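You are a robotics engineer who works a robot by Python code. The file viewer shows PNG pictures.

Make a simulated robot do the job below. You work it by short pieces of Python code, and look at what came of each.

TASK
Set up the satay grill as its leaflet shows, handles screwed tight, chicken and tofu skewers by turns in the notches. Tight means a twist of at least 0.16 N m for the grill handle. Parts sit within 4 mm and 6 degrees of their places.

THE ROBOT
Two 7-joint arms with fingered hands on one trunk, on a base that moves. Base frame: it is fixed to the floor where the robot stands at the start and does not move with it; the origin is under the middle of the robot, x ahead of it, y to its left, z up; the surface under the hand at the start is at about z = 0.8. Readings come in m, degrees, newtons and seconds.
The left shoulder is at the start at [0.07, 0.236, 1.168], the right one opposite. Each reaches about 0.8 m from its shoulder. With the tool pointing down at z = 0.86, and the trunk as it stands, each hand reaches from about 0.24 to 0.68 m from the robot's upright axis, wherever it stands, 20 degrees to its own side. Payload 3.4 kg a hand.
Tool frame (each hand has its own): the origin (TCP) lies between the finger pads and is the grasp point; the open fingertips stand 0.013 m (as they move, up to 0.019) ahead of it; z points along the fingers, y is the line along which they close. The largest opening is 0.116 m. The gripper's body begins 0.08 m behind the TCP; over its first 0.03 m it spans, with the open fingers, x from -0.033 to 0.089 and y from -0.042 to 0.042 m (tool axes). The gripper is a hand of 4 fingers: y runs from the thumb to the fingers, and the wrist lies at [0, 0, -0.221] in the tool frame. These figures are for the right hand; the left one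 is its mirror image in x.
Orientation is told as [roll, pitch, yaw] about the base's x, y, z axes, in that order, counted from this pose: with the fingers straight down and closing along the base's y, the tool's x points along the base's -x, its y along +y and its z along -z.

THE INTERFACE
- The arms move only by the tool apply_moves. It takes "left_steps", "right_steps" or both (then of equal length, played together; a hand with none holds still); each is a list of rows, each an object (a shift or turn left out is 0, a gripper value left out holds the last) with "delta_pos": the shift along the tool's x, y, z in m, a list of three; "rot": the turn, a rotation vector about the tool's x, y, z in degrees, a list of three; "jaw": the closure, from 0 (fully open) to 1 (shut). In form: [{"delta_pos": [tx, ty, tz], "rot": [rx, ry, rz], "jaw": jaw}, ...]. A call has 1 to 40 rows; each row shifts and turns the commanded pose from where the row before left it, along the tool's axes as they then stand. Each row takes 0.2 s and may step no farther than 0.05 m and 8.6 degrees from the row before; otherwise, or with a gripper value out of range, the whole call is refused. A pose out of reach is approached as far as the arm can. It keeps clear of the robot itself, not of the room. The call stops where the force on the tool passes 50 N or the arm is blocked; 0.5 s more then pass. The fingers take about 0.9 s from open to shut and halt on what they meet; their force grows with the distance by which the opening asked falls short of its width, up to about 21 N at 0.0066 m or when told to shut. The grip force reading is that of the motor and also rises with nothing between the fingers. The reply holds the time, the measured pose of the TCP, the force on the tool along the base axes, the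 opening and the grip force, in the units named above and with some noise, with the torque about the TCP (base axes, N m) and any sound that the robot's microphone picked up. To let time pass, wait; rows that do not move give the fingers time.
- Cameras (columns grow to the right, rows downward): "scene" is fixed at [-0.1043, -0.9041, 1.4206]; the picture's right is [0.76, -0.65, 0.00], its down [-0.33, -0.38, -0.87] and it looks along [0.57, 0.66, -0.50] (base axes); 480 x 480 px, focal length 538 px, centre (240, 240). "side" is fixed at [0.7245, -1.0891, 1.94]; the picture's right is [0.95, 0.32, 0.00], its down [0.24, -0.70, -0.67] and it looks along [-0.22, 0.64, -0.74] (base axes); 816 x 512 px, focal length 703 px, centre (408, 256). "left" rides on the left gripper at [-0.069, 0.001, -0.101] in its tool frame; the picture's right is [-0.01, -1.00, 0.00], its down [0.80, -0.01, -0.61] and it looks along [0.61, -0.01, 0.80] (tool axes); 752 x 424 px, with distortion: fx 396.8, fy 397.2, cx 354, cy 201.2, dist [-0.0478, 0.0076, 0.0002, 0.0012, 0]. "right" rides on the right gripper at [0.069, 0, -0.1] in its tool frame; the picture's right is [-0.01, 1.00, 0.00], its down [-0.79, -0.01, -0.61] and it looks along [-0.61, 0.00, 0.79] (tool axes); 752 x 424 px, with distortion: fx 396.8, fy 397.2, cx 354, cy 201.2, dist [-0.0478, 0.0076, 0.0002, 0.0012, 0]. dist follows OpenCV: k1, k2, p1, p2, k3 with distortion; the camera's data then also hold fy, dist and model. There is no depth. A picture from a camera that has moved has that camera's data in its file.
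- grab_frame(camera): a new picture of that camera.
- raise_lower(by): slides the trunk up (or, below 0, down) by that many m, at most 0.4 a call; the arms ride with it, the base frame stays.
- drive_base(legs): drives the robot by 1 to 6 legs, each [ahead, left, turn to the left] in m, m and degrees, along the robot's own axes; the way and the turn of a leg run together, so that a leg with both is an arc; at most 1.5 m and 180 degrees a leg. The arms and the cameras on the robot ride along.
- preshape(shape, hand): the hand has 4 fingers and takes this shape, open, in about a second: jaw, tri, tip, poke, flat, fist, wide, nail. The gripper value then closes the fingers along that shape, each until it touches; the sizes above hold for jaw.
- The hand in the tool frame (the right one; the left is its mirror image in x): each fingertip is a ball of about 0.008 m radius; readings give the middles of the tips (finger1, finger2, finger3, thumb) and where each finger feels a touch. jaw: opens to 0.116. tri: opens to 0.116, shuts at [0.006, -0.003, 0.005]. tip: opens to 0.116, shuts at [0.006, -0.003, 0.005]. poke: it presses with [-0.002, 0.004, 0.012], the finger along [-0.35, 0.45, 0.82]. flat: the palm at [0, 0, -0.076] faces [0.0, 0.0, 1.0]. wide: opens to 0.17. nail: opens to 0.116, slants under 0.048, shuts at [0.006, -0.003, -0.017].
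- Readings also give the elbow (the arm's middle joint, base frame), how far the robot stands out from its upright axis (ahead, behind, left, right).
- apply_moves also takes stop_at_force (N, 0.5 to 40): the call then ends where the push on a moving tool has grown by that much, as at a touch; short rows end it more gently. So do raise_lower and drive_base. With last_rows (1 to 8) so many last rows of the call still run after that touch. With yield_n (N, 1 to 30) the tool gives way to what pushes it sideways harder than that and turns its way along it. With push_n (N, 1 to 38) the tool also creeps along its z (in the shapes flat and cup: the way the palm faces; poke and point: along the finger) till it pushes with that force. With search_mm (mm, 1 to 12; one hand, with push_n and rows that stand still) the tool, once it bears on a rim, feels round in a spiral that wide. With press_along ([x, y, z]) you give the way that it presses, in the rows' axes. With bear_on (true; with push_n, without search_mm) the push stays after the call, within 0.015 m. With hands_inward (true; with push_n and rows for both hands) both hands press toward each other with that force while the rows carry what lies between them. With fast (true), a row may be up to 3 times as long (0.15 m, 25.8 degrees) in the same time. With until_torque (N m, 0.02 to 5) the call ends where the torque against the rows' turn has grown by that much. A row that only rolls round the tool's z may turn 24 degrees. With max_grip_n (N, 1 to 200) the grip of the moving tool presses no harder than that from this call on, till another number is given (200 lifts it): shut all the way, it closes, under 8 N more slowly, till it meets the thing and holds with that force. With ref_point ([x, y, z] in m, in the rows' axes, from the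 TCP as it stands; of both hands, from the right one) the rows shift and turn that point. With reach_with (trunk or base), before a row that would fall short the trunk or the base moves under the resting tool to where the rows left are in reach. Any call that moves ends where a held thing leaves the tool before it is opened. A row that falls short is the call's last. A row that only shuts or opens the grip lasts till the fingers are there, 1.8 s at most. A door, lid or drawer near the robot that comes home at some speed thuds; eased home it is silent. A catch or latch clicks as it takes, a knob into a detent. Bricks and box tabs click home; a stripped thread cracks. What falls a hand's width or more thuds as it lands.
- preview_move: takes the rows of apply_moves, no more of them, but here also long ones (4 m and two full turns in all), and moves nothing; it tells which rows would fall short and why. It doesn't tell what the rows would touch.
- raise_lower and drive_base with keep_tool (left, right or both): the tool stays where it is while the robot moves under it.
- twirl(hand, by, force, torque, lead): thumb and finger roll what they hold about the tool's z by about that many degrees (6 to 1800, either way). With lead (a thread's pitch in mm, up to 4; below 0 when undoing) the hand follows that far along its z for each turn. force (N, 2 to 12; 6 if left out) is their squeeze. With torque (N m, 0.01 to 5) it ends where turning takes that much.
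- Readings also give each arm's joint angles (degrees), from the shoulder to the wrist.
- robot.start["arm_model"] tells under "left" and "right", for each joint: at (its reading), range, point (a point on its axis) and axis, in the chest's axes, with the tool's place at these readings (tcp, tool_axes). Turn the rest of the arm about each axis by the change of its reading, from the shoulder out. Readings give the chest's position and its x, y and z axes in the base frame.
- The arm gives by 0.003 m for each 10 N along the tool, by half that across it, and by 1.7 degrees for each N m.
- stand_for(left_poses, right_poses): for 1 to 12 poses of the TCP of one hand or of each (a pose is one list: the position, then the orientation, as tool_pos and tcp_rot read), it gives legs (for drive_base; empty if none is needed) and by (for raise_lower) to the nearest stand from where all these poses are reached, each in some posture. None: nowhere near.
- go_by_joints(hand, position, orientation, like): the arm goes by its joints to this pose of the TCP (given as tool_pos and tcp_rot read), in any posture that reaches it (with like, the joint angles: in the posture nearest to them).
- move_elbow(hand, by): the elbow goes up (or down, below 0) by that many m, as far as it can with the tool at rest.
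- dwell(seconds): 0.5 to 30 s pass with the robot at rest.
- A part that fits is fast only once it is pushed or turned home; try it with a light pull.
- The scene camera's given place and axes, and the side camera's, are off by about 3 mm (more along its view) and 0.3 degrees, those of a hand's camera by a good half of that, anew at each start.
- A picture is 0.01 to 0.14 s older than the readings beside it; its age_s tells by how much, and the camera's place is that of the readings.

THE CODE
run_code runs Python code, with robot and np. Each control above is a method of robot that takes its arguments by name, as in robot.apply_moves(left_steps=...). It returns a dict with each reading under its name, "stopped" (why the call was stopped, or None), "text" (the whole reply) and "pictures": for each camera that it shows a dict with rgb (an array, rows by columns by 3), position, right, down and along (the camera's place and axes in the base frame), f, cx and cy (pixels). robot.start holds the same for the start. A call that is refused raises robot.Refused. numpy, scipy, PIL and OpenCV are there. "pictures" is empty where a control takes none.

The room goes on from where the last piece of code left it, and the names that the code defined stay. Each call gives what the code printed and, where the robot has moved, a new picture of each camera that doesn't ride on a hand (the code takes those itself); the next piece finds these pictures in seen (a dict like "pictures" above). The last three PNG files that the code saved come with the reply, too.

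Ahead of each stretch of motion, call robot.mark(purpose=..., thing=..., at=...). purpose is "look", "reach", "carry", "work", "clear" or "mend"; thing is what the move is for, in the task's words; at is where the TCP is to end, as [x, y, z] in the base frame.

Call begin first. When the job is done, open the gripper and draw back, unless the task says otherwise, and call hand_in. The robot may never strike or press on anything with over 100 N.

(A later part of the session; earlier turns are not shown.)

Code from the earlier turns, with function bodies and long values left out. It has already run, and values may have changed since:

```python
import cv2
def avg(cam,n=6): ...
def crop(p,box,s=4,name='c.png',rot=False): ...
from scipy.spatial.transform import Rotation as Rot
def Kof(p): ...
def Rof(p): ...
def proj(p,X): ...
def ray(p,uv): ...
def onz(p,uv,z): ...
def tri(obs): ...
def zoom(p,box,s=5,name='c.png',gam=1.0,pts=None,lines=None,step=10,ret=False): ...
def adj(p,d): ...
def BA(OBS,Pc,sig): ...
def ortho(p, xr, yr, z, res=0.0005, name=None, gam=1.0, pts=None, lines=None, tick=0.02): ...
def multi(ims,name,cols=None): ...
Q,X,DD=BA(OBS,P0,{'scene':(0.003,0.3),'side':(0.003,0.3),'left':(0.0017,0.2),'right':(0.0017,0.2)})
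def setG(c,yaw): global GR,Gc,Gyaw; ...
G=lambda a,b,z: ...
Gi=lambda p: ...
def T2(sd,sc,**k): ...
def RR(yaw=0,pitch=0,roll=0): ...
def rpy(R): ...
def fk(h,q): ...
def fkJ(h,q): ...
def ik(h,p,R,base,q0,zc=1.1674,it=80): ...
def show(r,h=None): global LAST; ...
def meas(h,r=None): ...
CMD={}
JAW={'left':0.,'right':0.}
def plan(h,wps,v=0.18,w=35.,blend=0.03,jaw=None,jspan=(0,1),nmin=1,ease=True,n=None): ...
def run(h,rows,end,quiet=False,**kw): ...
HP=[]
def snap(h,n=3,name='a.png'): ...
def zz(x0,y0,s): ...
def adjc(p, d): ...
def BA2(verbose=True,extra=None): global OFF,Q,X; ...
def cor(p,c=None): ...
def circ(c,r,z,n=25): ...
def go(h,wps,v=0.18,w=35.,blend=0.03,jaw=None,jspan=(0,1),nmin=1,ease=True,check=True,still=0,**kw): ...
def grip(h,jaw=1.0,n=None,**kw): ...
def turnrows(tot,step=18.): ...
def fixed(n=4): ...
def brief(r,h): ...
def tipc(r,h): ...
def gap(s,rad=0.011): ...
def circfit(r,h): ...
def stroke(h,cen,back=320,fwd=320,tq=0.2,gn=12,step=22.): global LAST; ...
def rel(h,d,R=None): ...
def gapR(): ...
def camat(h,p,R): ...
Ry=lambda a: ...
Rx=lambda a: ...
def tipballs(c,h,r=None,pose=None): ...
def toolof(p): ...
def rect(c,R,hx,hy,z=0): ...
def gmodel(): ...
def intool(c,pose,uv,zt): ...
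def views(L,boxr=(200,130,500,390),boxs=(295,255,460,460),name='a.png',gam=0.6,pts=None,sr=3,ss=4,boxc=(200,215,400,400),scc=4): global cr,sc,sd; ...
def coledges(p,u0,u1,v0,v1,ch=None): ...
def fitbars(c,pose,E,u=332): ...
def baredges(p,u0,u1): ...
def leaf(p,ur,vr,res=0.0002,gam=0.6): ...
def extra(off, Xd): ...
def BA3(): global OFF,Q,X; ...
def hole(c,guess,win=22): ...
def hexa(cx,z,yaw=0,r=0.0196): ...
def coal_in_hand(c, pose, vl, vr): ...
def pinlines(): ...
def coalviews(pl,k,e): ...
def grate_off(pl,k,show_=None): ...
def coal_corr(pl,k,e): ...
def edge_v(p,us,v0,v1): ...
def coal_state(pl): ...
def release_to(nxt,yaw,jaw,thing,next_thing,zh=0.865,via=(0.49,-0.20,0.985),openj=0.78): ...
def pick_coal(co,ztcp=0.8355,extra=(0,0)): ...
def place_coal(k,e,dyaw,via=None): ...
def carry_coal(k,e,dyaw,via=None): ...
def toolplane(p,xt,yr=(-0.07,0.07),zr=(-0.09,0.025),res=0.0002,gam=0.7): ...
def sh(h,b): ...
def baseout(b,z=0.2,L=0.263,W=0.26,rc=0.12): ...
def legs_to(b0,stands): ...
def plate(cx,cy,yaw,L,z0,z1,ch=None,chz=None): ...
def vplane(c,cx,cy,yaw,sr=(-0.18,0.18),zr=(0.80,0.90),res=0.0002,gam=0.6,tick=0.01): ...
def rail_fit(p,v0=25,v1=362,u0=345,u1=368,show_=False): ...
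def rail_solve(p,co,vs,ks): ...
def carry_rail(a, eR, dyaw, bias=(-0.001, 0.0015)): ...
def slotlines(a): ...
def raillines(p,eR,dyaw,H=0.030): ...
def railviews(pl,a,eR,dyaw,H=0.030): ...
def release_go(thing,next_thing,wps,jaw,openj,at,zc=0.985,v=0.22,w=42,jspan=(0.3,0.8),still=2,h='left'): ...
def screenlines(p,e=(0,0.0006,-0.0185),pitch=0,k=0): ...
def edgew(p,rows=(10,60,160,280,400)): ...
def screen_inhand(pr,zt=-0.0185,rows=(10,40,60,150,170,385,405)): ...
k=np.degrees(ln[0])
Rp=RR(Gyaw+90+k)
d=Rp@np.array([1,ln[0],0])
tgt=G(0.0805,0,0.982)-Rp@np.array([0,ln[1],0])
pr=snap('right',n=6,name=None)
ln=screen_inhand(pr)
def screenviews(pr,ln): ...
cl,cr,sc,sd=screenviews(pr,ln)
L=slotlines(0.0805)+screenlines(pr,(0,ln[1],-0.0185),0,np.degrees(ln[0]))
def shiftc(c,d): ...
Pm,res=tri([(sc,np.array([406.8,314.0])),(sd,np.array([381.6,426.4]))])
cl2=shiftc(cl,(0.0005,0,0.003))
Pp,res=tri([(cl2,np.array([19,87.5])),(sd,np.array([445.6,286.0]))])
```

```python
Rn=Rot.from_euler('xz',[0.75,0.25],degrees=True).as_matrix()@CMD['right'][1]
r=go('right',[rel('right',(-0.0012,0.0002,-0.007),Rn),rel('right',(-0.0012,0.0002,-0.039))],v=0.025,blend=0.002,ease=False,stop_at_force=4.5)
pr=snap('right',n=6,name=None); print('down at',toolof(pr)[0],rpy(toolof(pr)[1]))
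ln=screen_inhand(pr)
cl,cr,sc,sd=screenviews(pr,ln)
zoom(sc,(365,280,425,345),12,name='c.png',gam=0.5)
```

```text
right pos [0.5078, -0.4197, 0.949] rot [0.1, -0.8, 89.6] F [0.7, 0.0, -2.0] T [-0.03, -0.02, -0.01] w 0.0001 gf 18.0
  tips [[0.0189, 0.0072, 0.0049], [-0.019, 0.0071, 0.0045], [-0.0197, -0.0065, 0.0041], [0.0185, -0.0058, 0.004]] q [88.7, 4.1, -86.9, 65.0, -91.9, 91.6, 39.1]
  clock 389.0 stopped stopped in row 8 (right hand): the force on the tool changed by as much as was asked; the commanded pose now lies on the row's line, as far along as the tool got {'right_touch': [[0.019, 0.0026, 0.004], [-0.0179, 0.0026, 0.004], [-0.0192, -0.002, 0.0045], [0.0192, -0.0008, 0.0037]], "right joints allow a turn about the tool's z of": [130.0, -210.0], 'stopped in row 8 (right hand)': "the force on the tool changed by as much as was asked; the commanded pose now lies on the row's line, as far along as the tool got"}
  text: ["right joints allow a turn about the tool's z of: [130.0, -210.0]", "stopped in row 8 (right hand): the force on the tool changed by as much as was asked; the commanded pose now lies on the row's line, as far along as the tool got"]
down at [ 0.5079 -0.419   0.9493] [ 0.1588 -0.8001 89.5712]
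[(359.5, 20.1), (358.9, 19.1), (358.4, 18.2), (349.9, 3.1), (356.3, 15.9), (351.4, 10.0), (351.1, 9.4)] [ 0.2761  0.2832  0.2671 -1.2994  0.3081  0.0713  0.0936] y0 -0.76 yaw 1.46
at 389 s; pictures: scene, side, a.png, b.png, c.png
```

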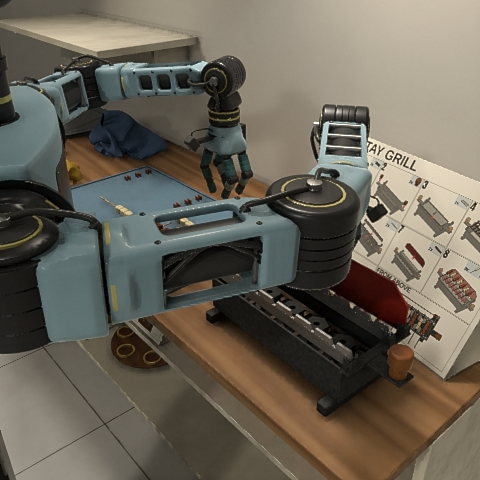

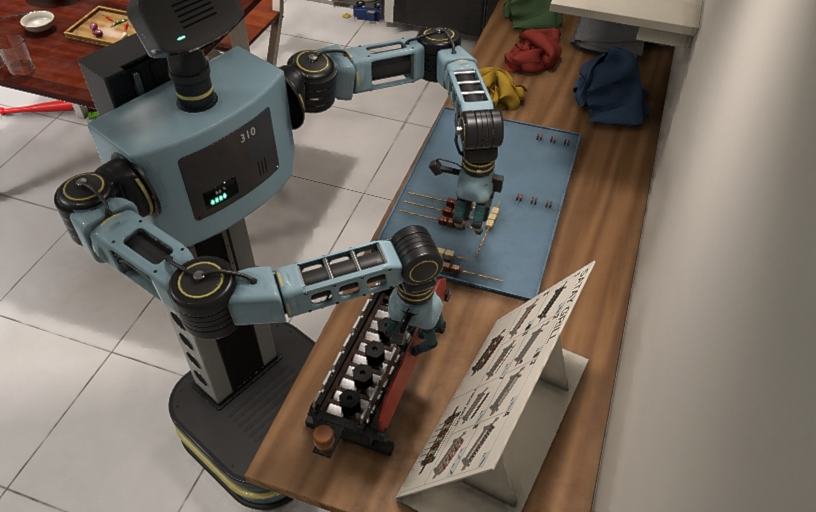

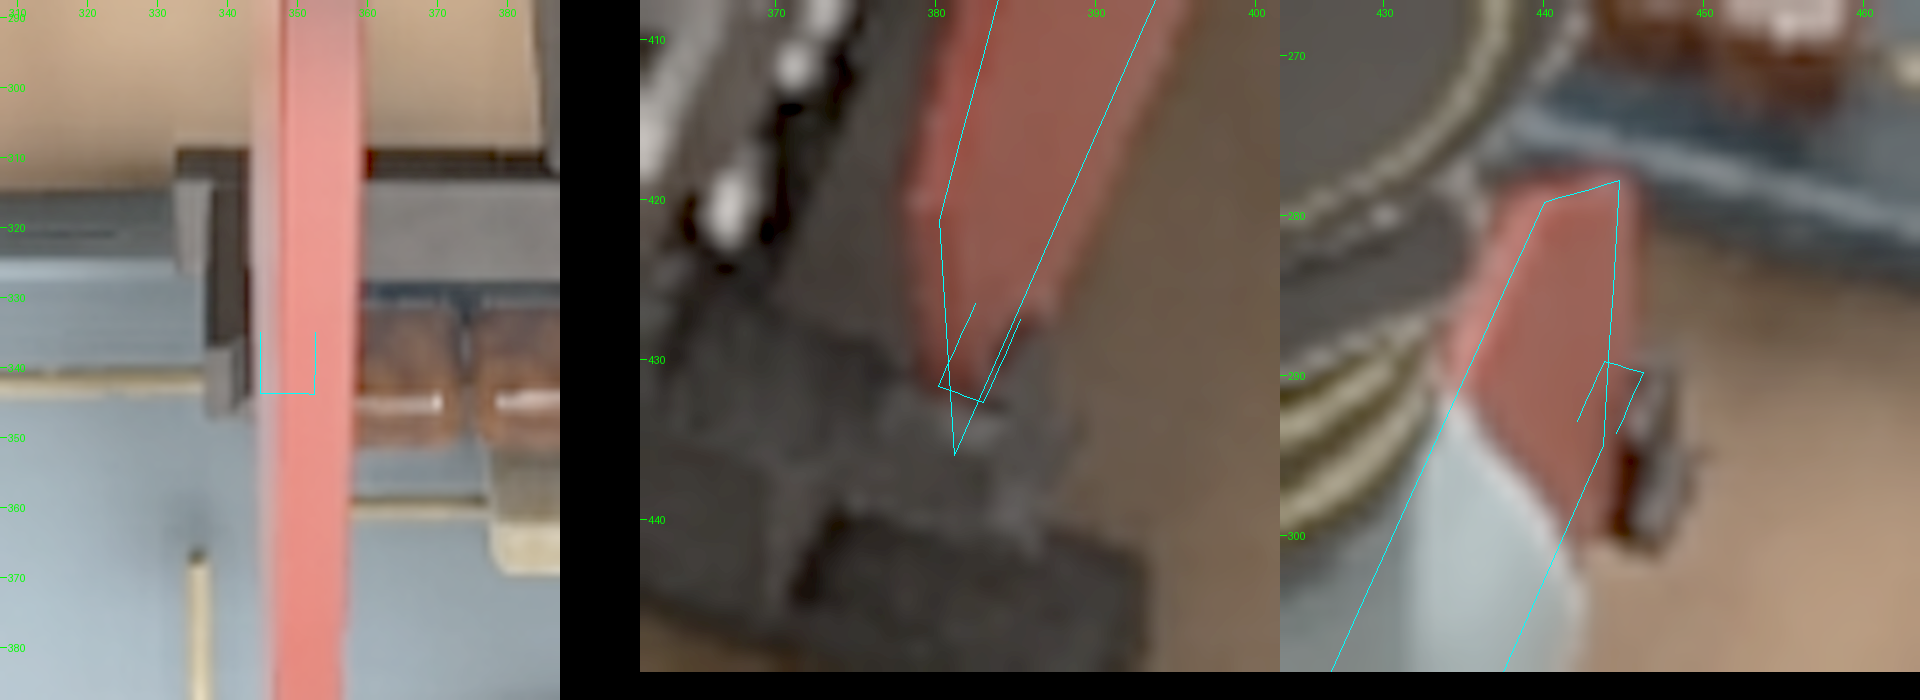

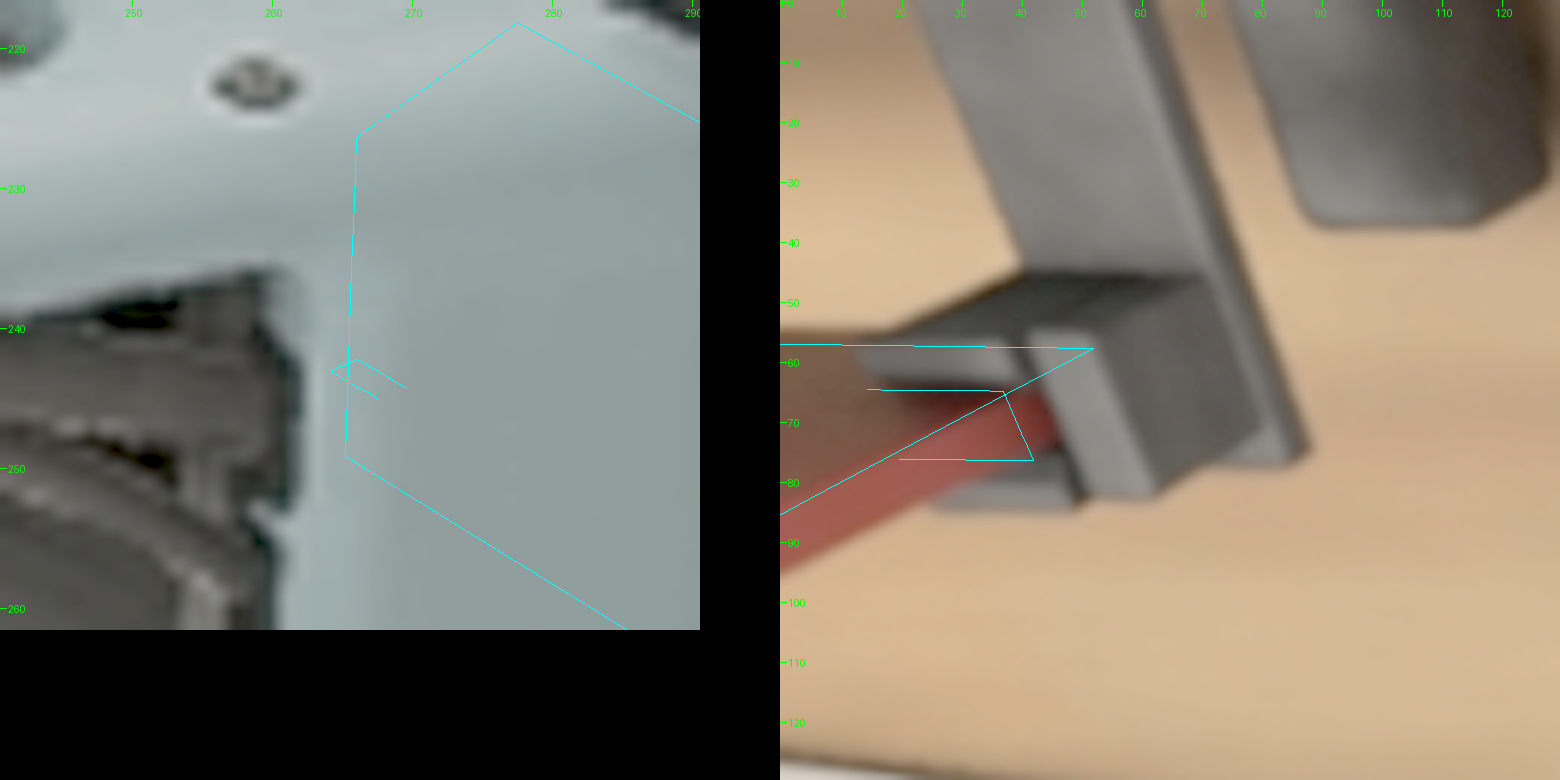

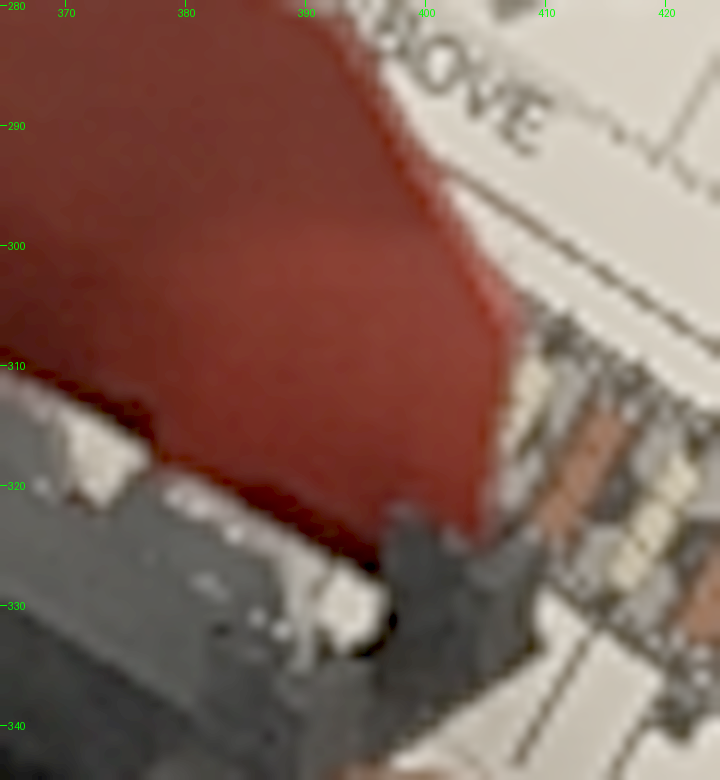

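```python
pt,Rt=toolof(snap('right',n=1,name=None)); CMD['right']=(pt,CMD['right'][1])
robot.mark(purpose='clear',thing='wind screen',at=[0.33,-0.70,1.04])
r=robot.apply_moves(right_steps=[{'jaw':0.8}]); JAW['right']=0.8
r=go('right',[((pt[0],pt[1],1.035),None),((0.33,-0.70,1.04),RR(68,-10))],v=0.18,w=30,blend=0.035,jaw=0.0,jspan=(0.3,0.9),still=2)
pr=snap('right',n=6,name=None); cr=cor(pr); sc,sd=fixed(5)
def notch(a,k): return [G(a,k*0.042-0.0065,0.917),G(a,k*0.042-0.0025,0.907),G(a,k*0.042+0.0025,0.907),G(a,k*0.042+0.0065,0.917)]
NL=[notch(a,k) for a in(-0.0435,0.0435) for k in range(-3,4)]
zoom(cr,(200,130,520,400),5,name='a.png',gam=0.55,step=20,lines=NL)
zoom(sd,(295,255,470,460),5,name='b.png',gam=0.6,lines=NL)
```

```text
right pos [0.3298, -0.7023, 1.0381] rot [-0.1, -10.2, 68.2] F [-0.2, 0.4, 0.1] T [-0.02, -0.05, -0.01] w 0.1156 gf 0.0
  tips [[0.0189, 0.0664, 0.0048], [-0.0183, 0.0652, 0.0039], [-0.019, -0.0659, 0.0049], [0.0191, -0.0657, 0.0051]] q [88.7, 67.2, -72.5, 101.0, -78.8, 100.2, 35.7]
  clock 394.7 stopped None {'left_mean force': [0.14, -0.05, -0.02], 'right_mean force': [0.01, -0.02, 0.02], "right joints allow a turn about the tool's z of": [130.0, -200.0]}
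  err mm [-0.2 -2.3 -1.9] deg [ 0.1488 -0.1659  0.1825]
at 395 s; pictures: scene, side, a.png, b.png
```

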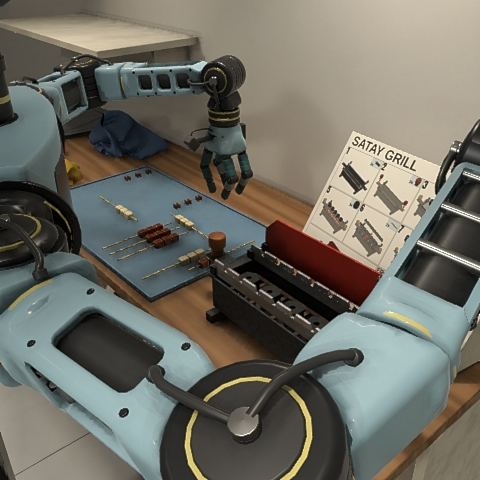

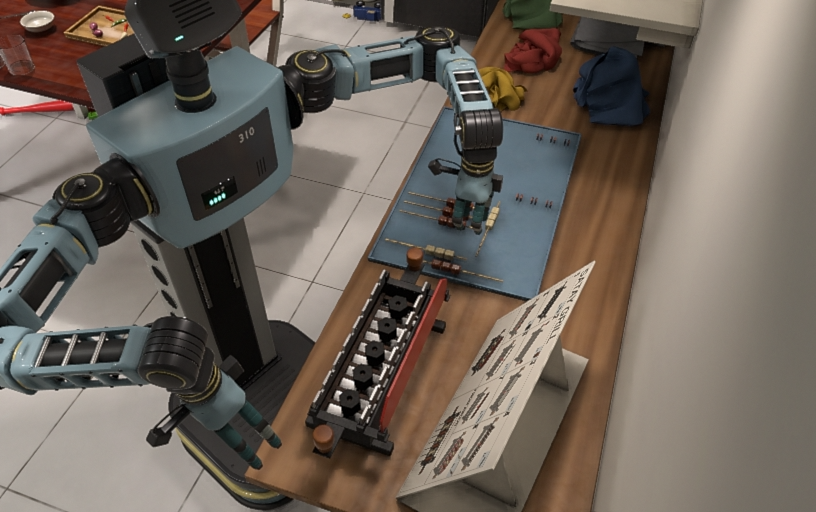

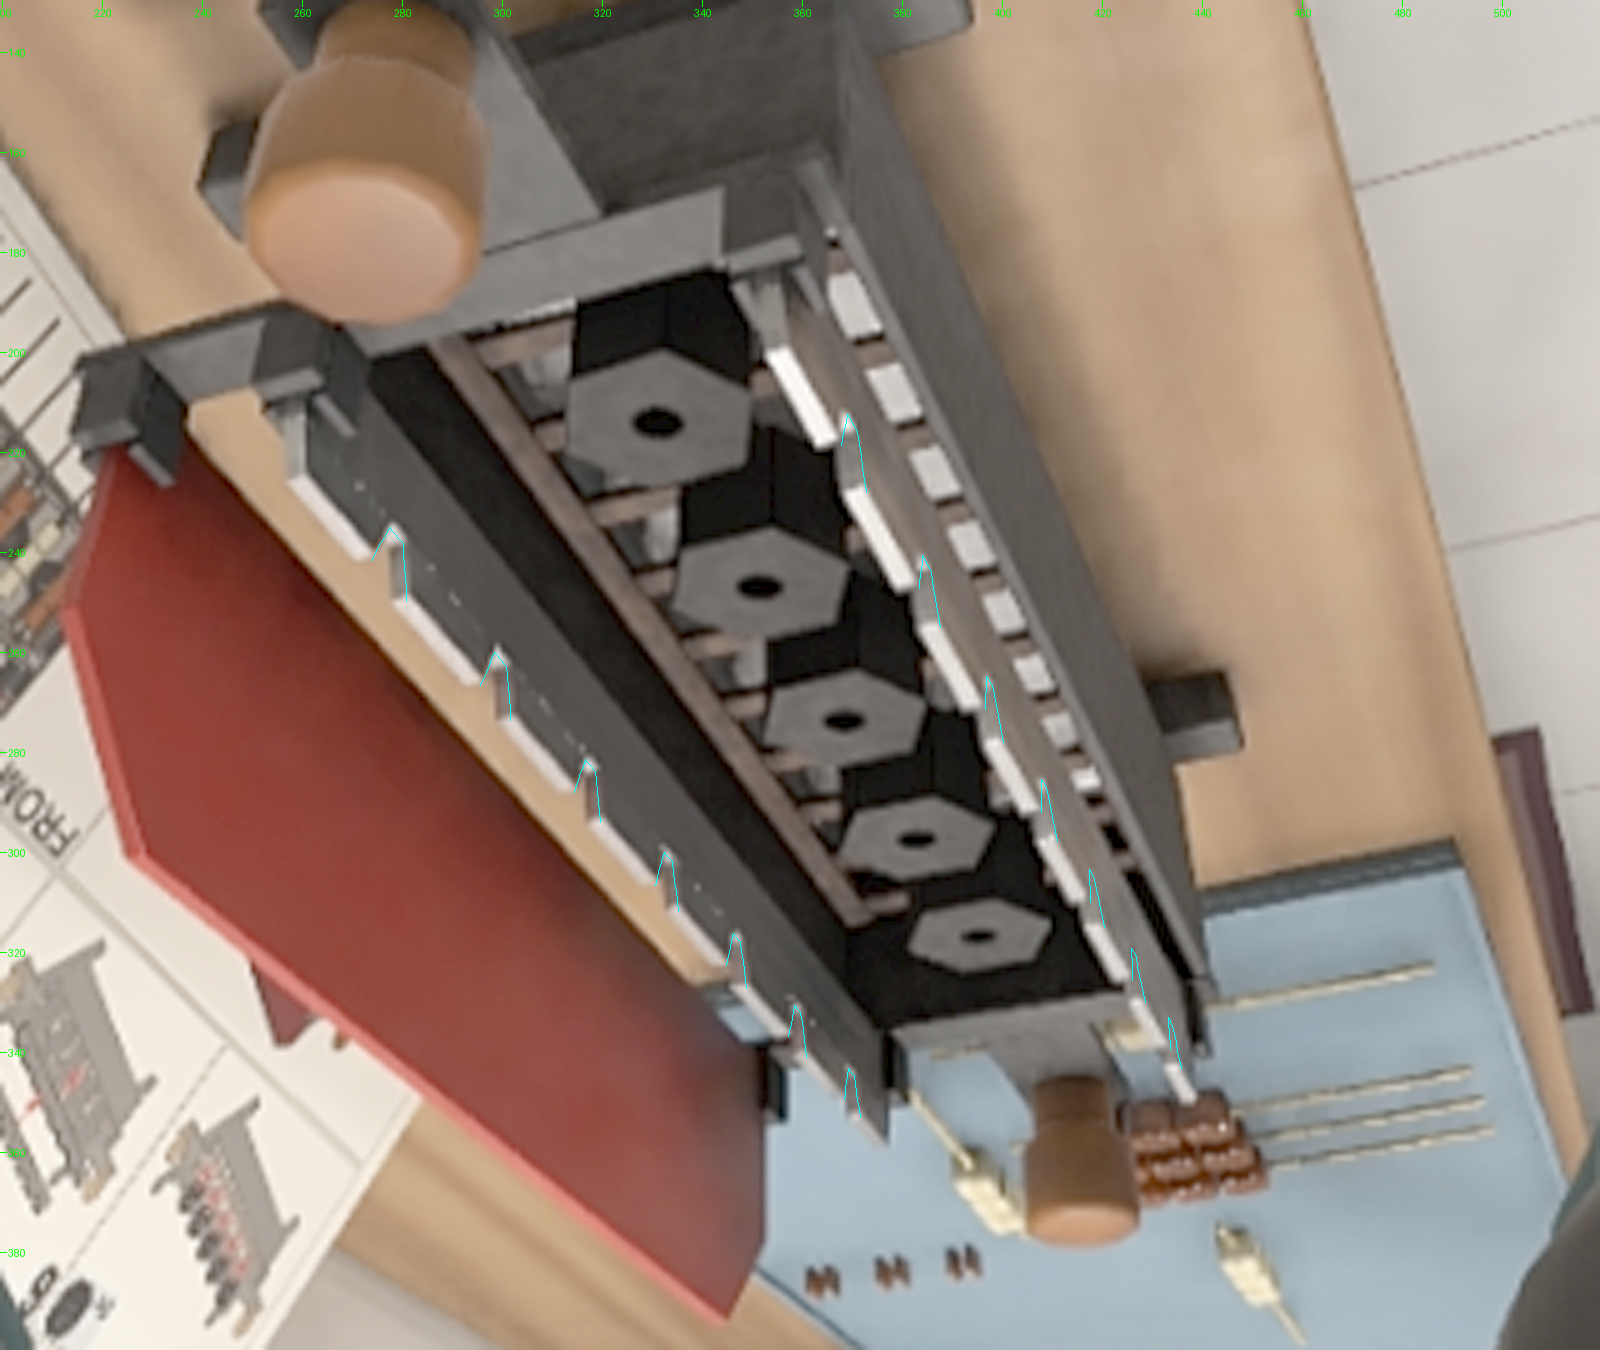

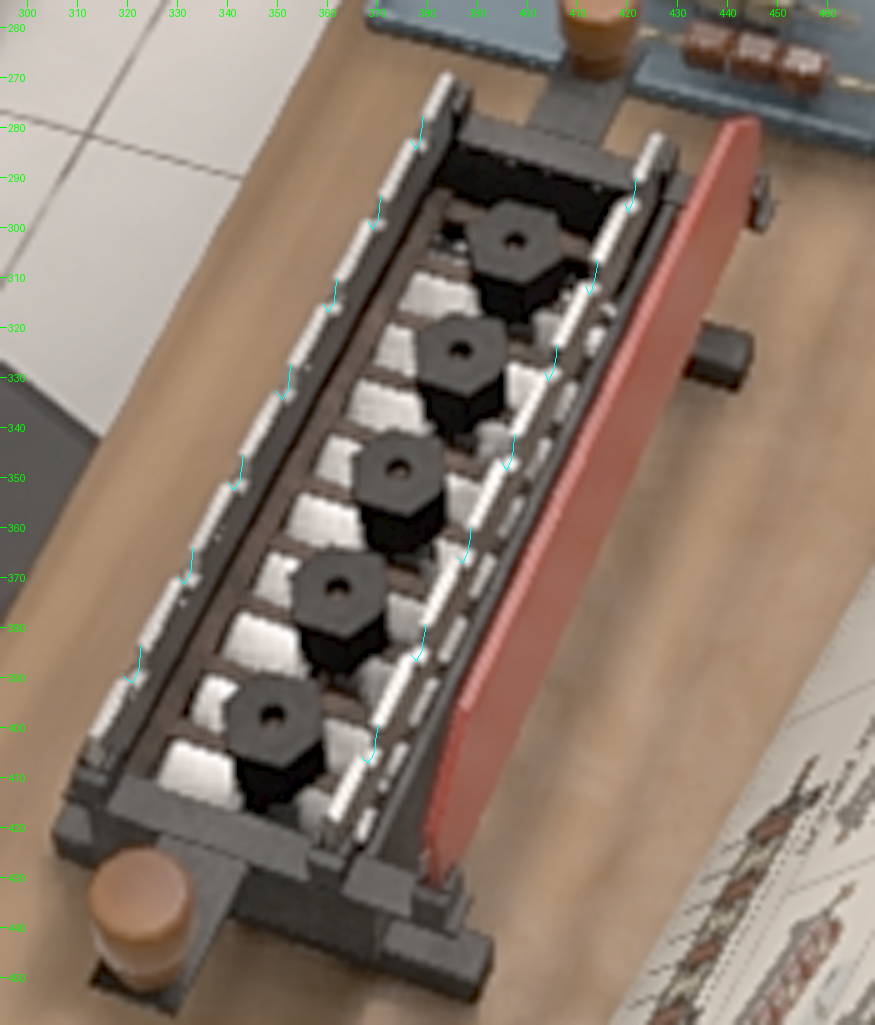

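```python
robot.mark(purpose='reach',thing='chicken skewer',at=[0.521,-0.128,0.823])
CMD['left']=toolof(snap('left',n=1,name=None))
r=go('left',[((0.521,-0.128,0.853),RR(180.3))],v=0.12,jaw=0.823,still=2)
pl=snap('left',n=6,name=None); cl=cor(pl); print(toolof(pl)[0],rpy(toolof(pl)[1]))
zoom(cl,(200,0,560,330),4,name='a.png',gam=0.7,step=20,lines=[[X['c4S'],X['c4L']],[X['t1S'],X['t1L']]])
```

```text
left pos [0.5194, -0.1286, 0.8548] rot [-0.2, -0.1, -179.7] F [-0.1, -0.5, -1.0] T [-0.01, 0.01, -0.01] w 0.0211 gf 0.0
  tips [[-0.0202, 0.018, 0.0045], [0.0194, 0.0195, 0.0054], [0.0188, -0.0182, 0.0036], [-0.0193, -0.0191, 0.0049]] q [66.6, 70.6, -79.9, 113.0, -101.9, 81.9, 155.1]
  clock 397.4 stopped None {'left_mean force': [-0.02, -0.18, -0.22], 'right_mean force': [-0.08, 0.21, 0.06], "left joints allow a turn about the tool's z of": [320.0, -10.0]}
  err mm [-1.6 -0.6  1.8] deg [ 0.1995  0.101  -0.0002]
[ 0.5213 -0.1293  0.8537] [  -0.0714    0.0169 -179.5808]
at 397 s; pictures: scene, side, a.png
```

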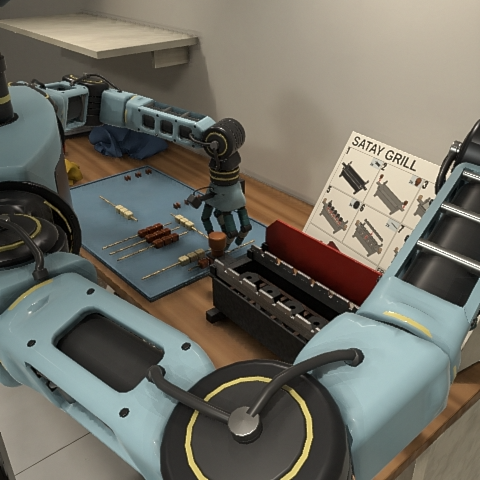

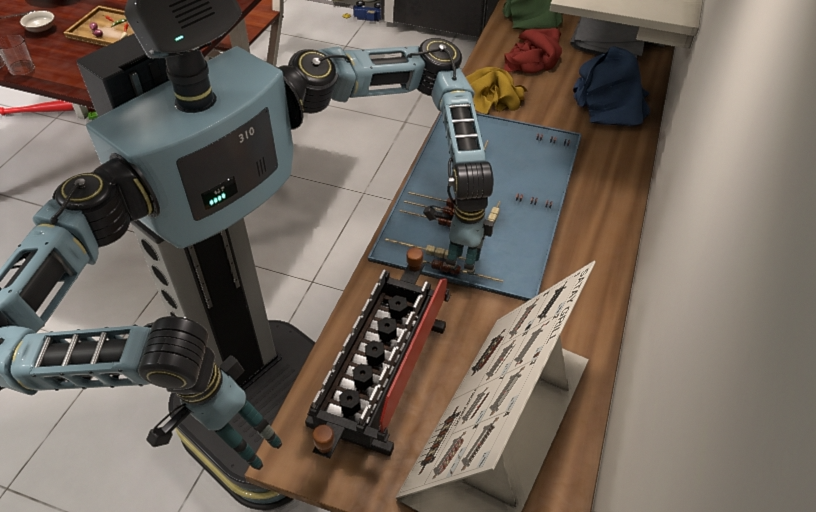

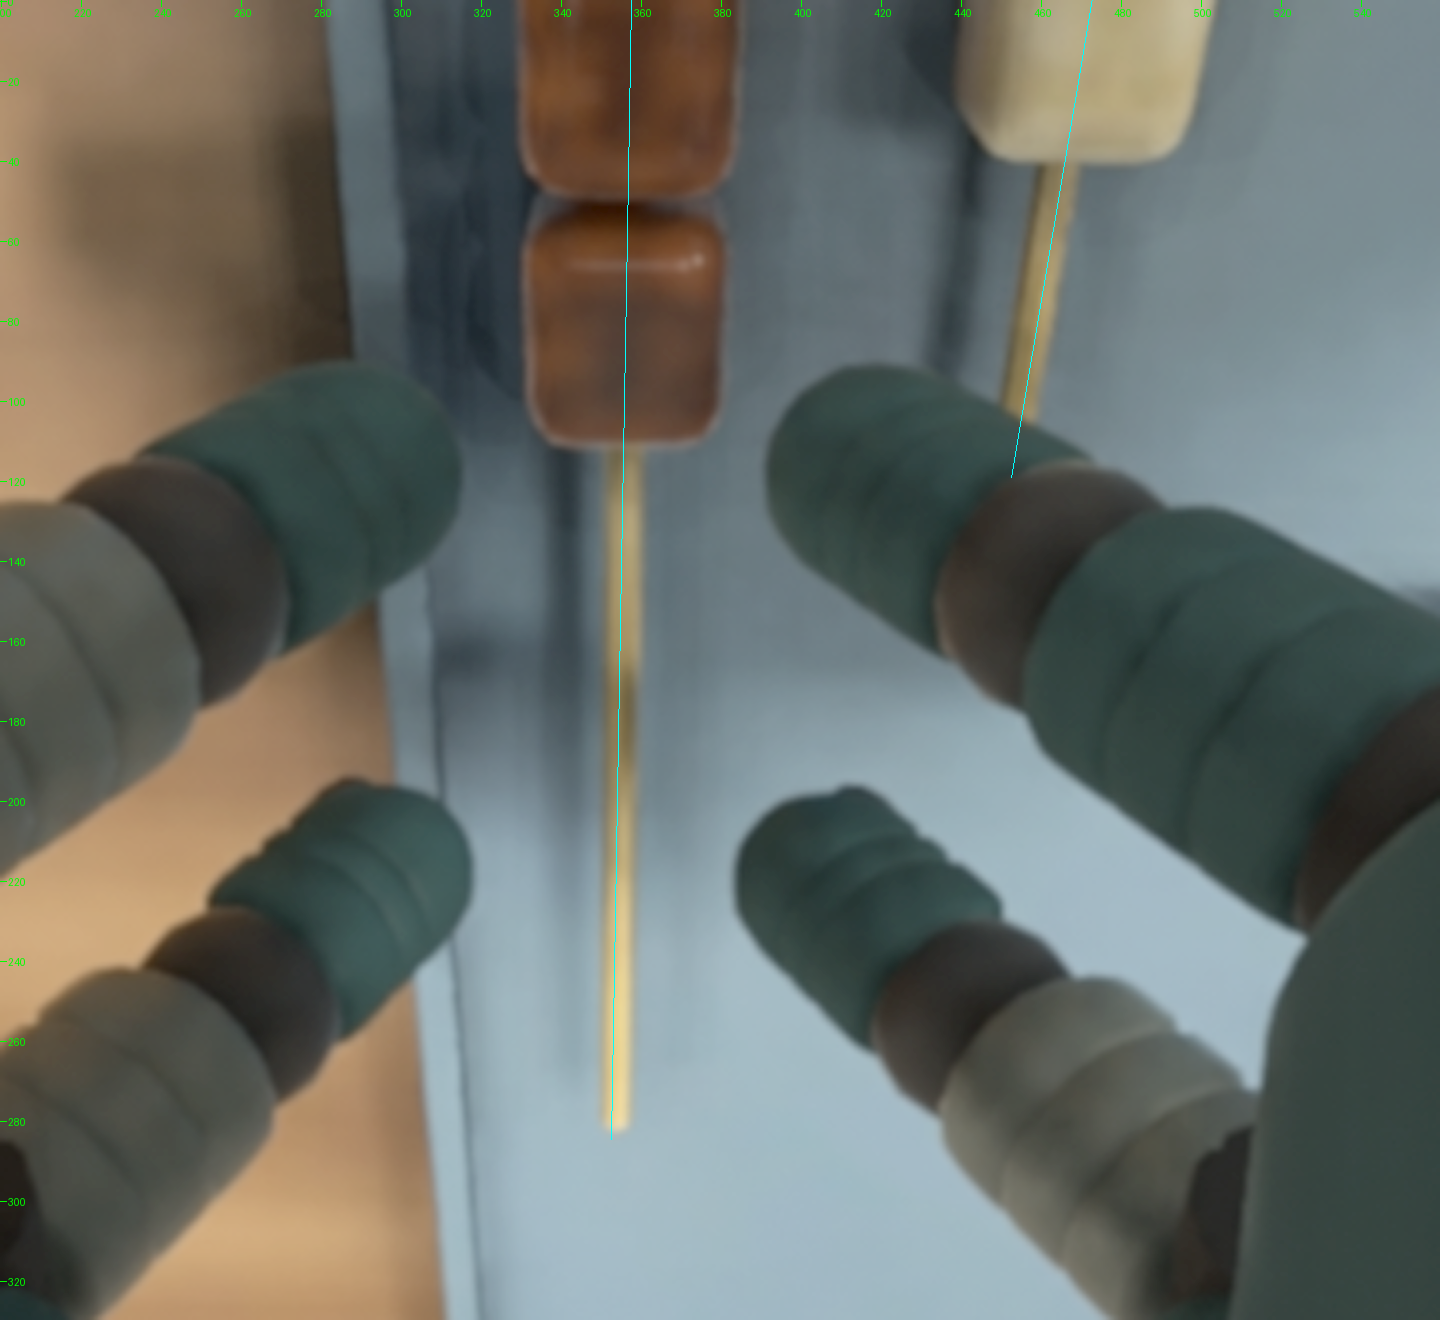

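```python
PLc4=pl
hi=[p for p in HP if p['hand']=='left' and abs(toolof(p)[0][2]-0.9697)<0.002][0]; ch=cor(hi)
multi([zoom(ch,(300,0,450,170),6,gam=0.7,ret=True),zoom(cl,(270,200,390,330),7,gam=0.7,ret=True)],'a.png')
def stick_end(c,P0,P1,half=0.012):
    """bright stick along P0->P1 (P1 = rough end); returns pixel of its end"""
    im=c['rgb'].astype(np.float32); yel=(im[...,0]+im[...,1])/2-im[...,2]
    a,b=proj(c,[P0,P1]); d=(b-a)/np.linalg.norm(b-a); n=np.array([-d[1],d[0]]); L=np.linalg.norm(b-a)
    S,T=np.meshgrid(np.arange(0,L+15,0.1),np.arange(-12,12.01,0.1)); uv=a+S[...,None]*d+T[...,None]*n
    W=cv2.remap(yel,uv[...,0].astype(np.float32),uv[...,1].astype(np.float32),cv2.INTER_LINEAR)
    m=S[0]<L-10; th=(np.percentile(W[:,m],97)+np.percentile(W[:,m],30))/2
    K=np.clip(W-th,0,None); cen=(K*T).sum(0)/(K.sum(0)+1e-6); ok=m&(K.sum(0)>0); co=np.polyfit(S[0][ok],cen[ok],1)
    prof=np.array([W[int(round((np.polyval(co,s)+12)*10)),i] for i,s in enumerate(S[0])]); e=S[0][prof>th].max()
    f=lambda s:a+s*d+np.polyval(co,s)*n
    return f(e),f(0),np.median((W[:,m]>th).sum(0))/10
o=[]
for c in (ch,cl):
    e_,s_,w_=stick_end(c,X['c4L']+[-0.06,-0.0004,0],X['c4L']); o.append((c,e_)); print(e_,s_,w_)
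print(tri(o))
for z in (0.8185,0.816): print(z,onz(cl,[[355.6,115],[353.7,282.5]],z),onz(cl,[[308.5,160],[297,160]],z-0.0045),onz(cl,[[330.7,80],[380.7,80],[356,112],[356,49.5]],z+0.006))
```

```text
[350.633  152.6032] [349.929   70.9049] 5.3
[353.5081 281.7593] [354.9113 185.4695] 6.7
(array([ 0.6069, -0.127 ,  0.8169]), [array([ 0.1, -0. ]), array([-0.1,  0. ])])
0.8185 [[ 0.5156 -0.128   0.8185]
 [ 0.6056 -0.1269  0.8185]] [[ 0.5376 -0.1464  0.814 ]
 [ 0.5377 -0.1511  0.814 ]] [[ 0.5006 -0.1365  0.8245]
 [ 0.5003 -0.1201  0.8245]
 [ 0.5117 -0.128   0.8245]
 [ 0.4907 -0.1284  0.8245]]
0.816 [[ 0.5168 -0.1279  0.816 ]
 [ 0.6085 -0.1268  0.816 ]] [[ 0.5392 -0.1467  0.8115]
 [ 0.5392 -0.1514  0.8115]] [[ 0.5015 -0.1366  0.822 ]
 [ 0.5012 -0.1199  0.822 ]
 [ 0.5129 -0.1279  0.822 ]
 [ 0.4914 -0.1284  0.822 ]]
at 397 s; pictures: a.png
```

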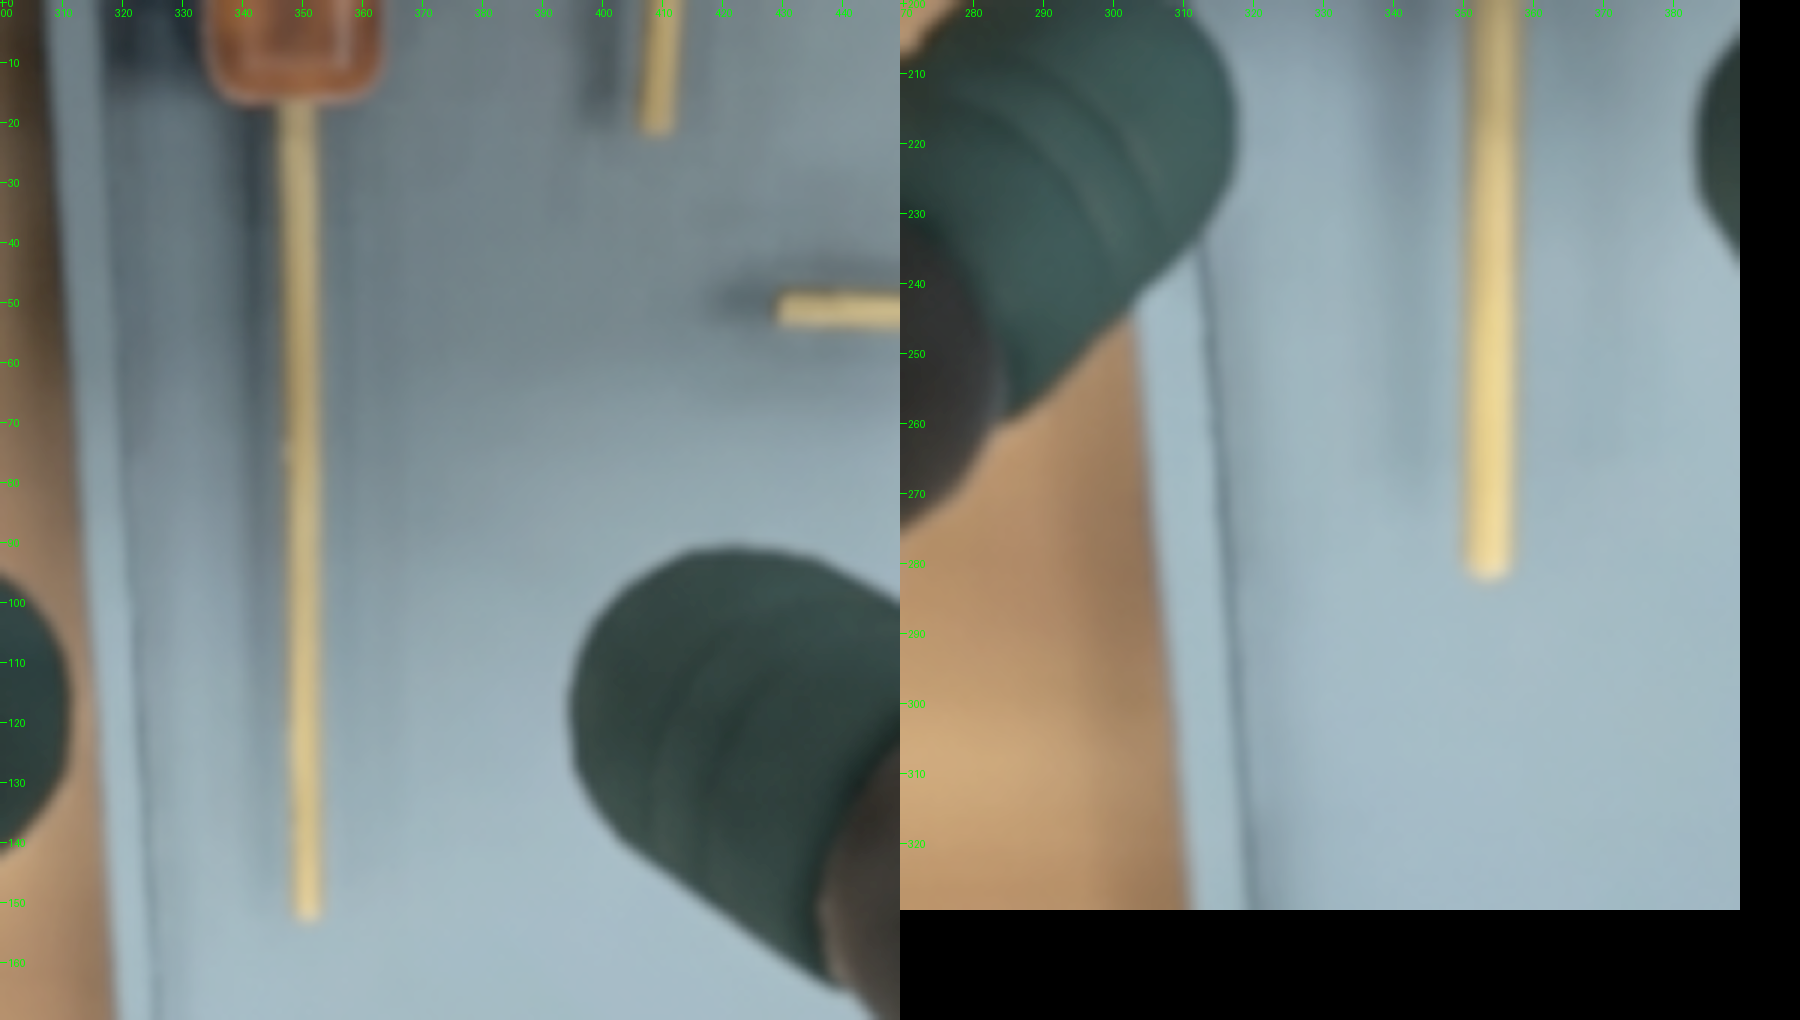

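```python
r=go('left',[rel('left',(0.0003,0.0014,-0.012))],v=0.06)
r=go('left',[rel('left',(0,0,-0.018))],v=0.025,ease=False,stop_at_force=2)
p0=snap('left',name=None); print(toolof(p0)[0])
zoom(cor(p0),(230,0,500,360),3,name='a.png',gam=0.7,step=20)
```

```text
left pos [0.5211, -0.1263, 0.8418] rot [-0.2, -0.1, -179.7] F [-0.6, 0.0, 0.2] T [0.01, 0.05, 0.05] w 0.0211 gf 0.1
  tips [[-0.0202, 0.018, 0.0045], [0.0194, 0.0195, 0.0054], [0.0188, -0.0182, 0.0036], [-0.0193, -0.0191, 0.0049]] q [65.3, 70.3, -80.6, 112.2, -103.0, 80.3, 154.9]
  clock 398.6 stopped None {"left joints allow a turn about the tool's z of": [320.0, -10.0]}
  err mm [-0.2  0.3  0.8] deg [ 0.1995  0.101  -0.0002]
left pos [0.5209, -0.1277, 0.8276] rot [-0.1, -0.1, -179.7] F [0.2, -0.6, -0.1] T [0.02, 0.0, 0.01] w 0.0216 gf 0.1
  tips [[-0.0202, 0.018, 0.0045], [0.0185, 0.0183, 0.0039], [0.0188, -0.0182, 0.0036], [-0.0193, -0.0191, 0.0049]] q [63.8, 69.5, -81.2, 111.1, -104.3, 78.6, 154.9]
  clock 400.2 stopped stopped in row 4 (left hand): the force on the tool changed by as much as was asked; the commanded pose now lies on the row's line, as far along as the tool got {"left joints allow a turn about the tool's z of": [320.0, -20.0], 'stopped in row 4 (left hand)': "the force on the tool changed by as much as was asked; the commanded pose now lies on the row's line, as far along as the tool got"}
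  text: ["left joints allow a turn about the tool's z of: [320.0, -20.0]", "stopped in row 4 (left hand): the force on the tool changed by as much as was asked; the commanded pose now lies on the row's line, as far along as the tool got"]
[ 0.5216 -0.1277  0.8271]
at 400 s; pictures: scene, side, a.png
```

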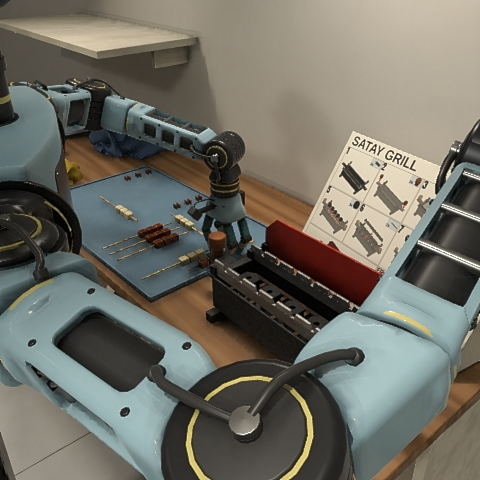

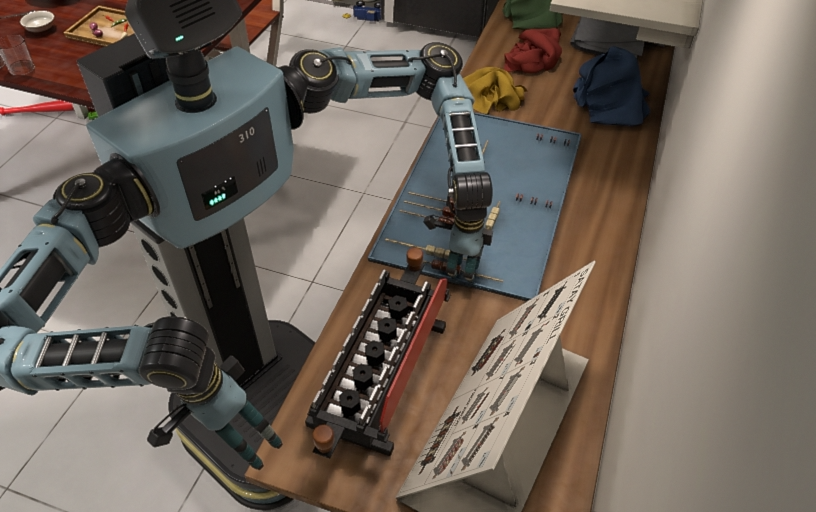

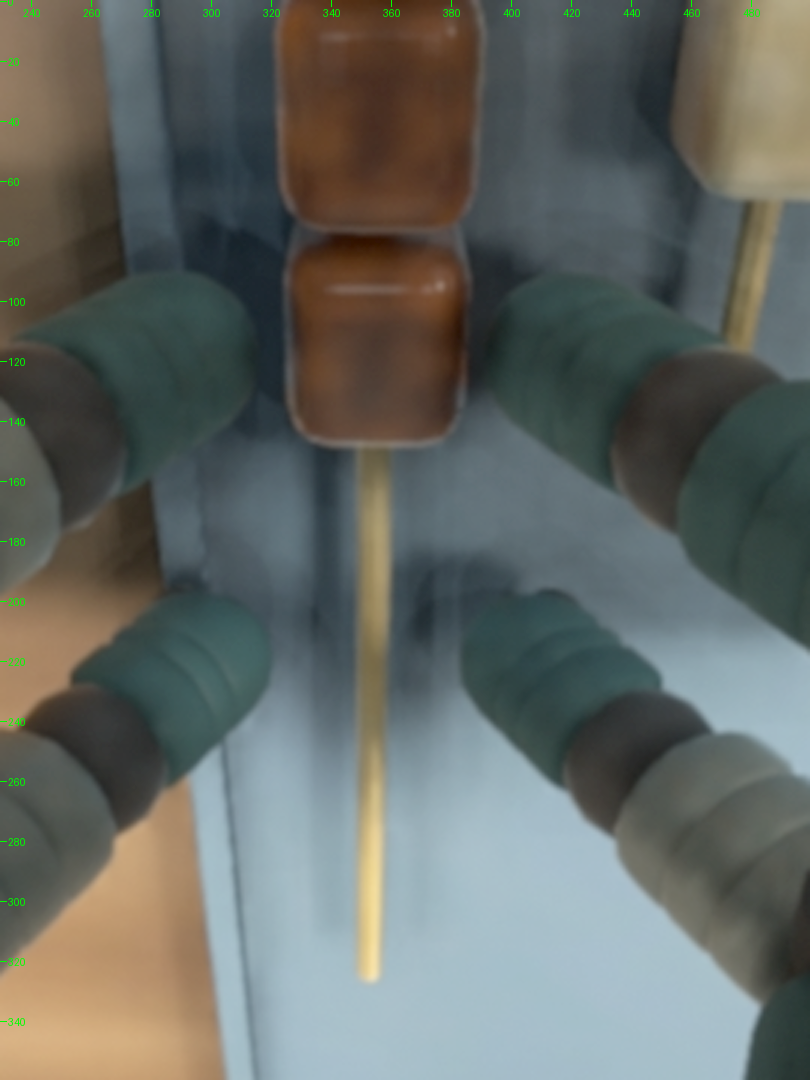

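```python
e_,s_,w_=stick_end(cor(p0),X['c4L']+[-0.05,-0.0004,-0.002],X['c4L']+[0,0,-0.002]); print(tri(o+[(cor(p0),e_)]))
CMD['left']=(np.array([0.5215,-0.1278,0.8268]),RR(180.3))
r=run('left',[{'jaw':1.0}]*3,CMD['left'],max_grip_n=6)
p1=snap('left',name=None); print(toolof(p1)[0])
robot.mark(purpose='carry',thing='chicken skewer',at=G(-0.041,-0.126,0.917).tolist())
r=go('left',[rel('left',(0,0,0.025))],v=0.05,still=1)
pl=snap('left',n=5,name=None); print(toolof(pl)[0])
multi([zoom(cor(p1),(230,0,500,360),3,gam=0.7,step=20,ret=True),zoom(cor(pl),(230,0,500,360),3,gam=0.7,step=20,ret=True)],'a.png')
```

```text
(array([ 0.6069, -0.1267,  0.8168]), [array([ 0.6, -0. ]), array([ 0.6, -0.1]), array([-1.6,  0.1])])
left pos [0.5206, -0.1276, 0.8276] rot [-0.2, -0.1, -179.7] F [-0.1, 0.6, -0.5] T [0.01, -0.01, -0.03] w 0.0086 gf 6.2
  tips [[-0.0188, 0.0153, 0.0035], [0.0198, 0.005, 0.0028], [0.0189, -0.0049, 0.0032], [-0.0192, -0.0127, 0.004]] q [63.8, 69.5, -81.2, 111.1, -104.3, 78.6, 154.8]
  clock 401.6 stopped None {'left_mean force': [0.28, -0.03, 0.14], 'left_touch': [[-0.0188, 0.0101, 0.0041], None, None, [-0.0178, -0.0073, 0.0038]], 'right_mean force': [-0.03, -0.14, 0.03], "left joints allow a turn about the tool's z of": [320.0, -20.0]}
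  err mm [-0.9  0.2  0.8] deg [ 0.1995  0.101  -0.0002]
[ 0.5213 -0.1275  0.827 ]
left pos [0.5211, -0.1278, 0.8527] rot [-0.2, -0.1, -179.7] F [0.0, -0.7, 0.2] T [0.01, -0.01, 0.01] w 0.0091 gf 6.5
  tips [[-0.0188, 0.0153, 0.0035], [0.0198, 0.005, 0.0028], [0.0187, -0.0044, 0.003], [-0.0192, -0.0127, 0.004]] q [65.8, 70.7, -79.2, 112.9, -102.1, 81.9, 154.9]
  clock 403.1 stopped None {'left_touch': [[-0.0193, 0.0103, 0.0032], None, None, [-0.0182, -0.0068, 0.0038]], "left joints allow a turn about the tool's z of": [320.0, -10.0]}
  err mm [-0.4  0.   0.9] deg [ 0.1995  0.101  -0.0002]
[ 0.5214 -0.1271  0.8519]
at 403 s; pictures: scene, side, a.png
```

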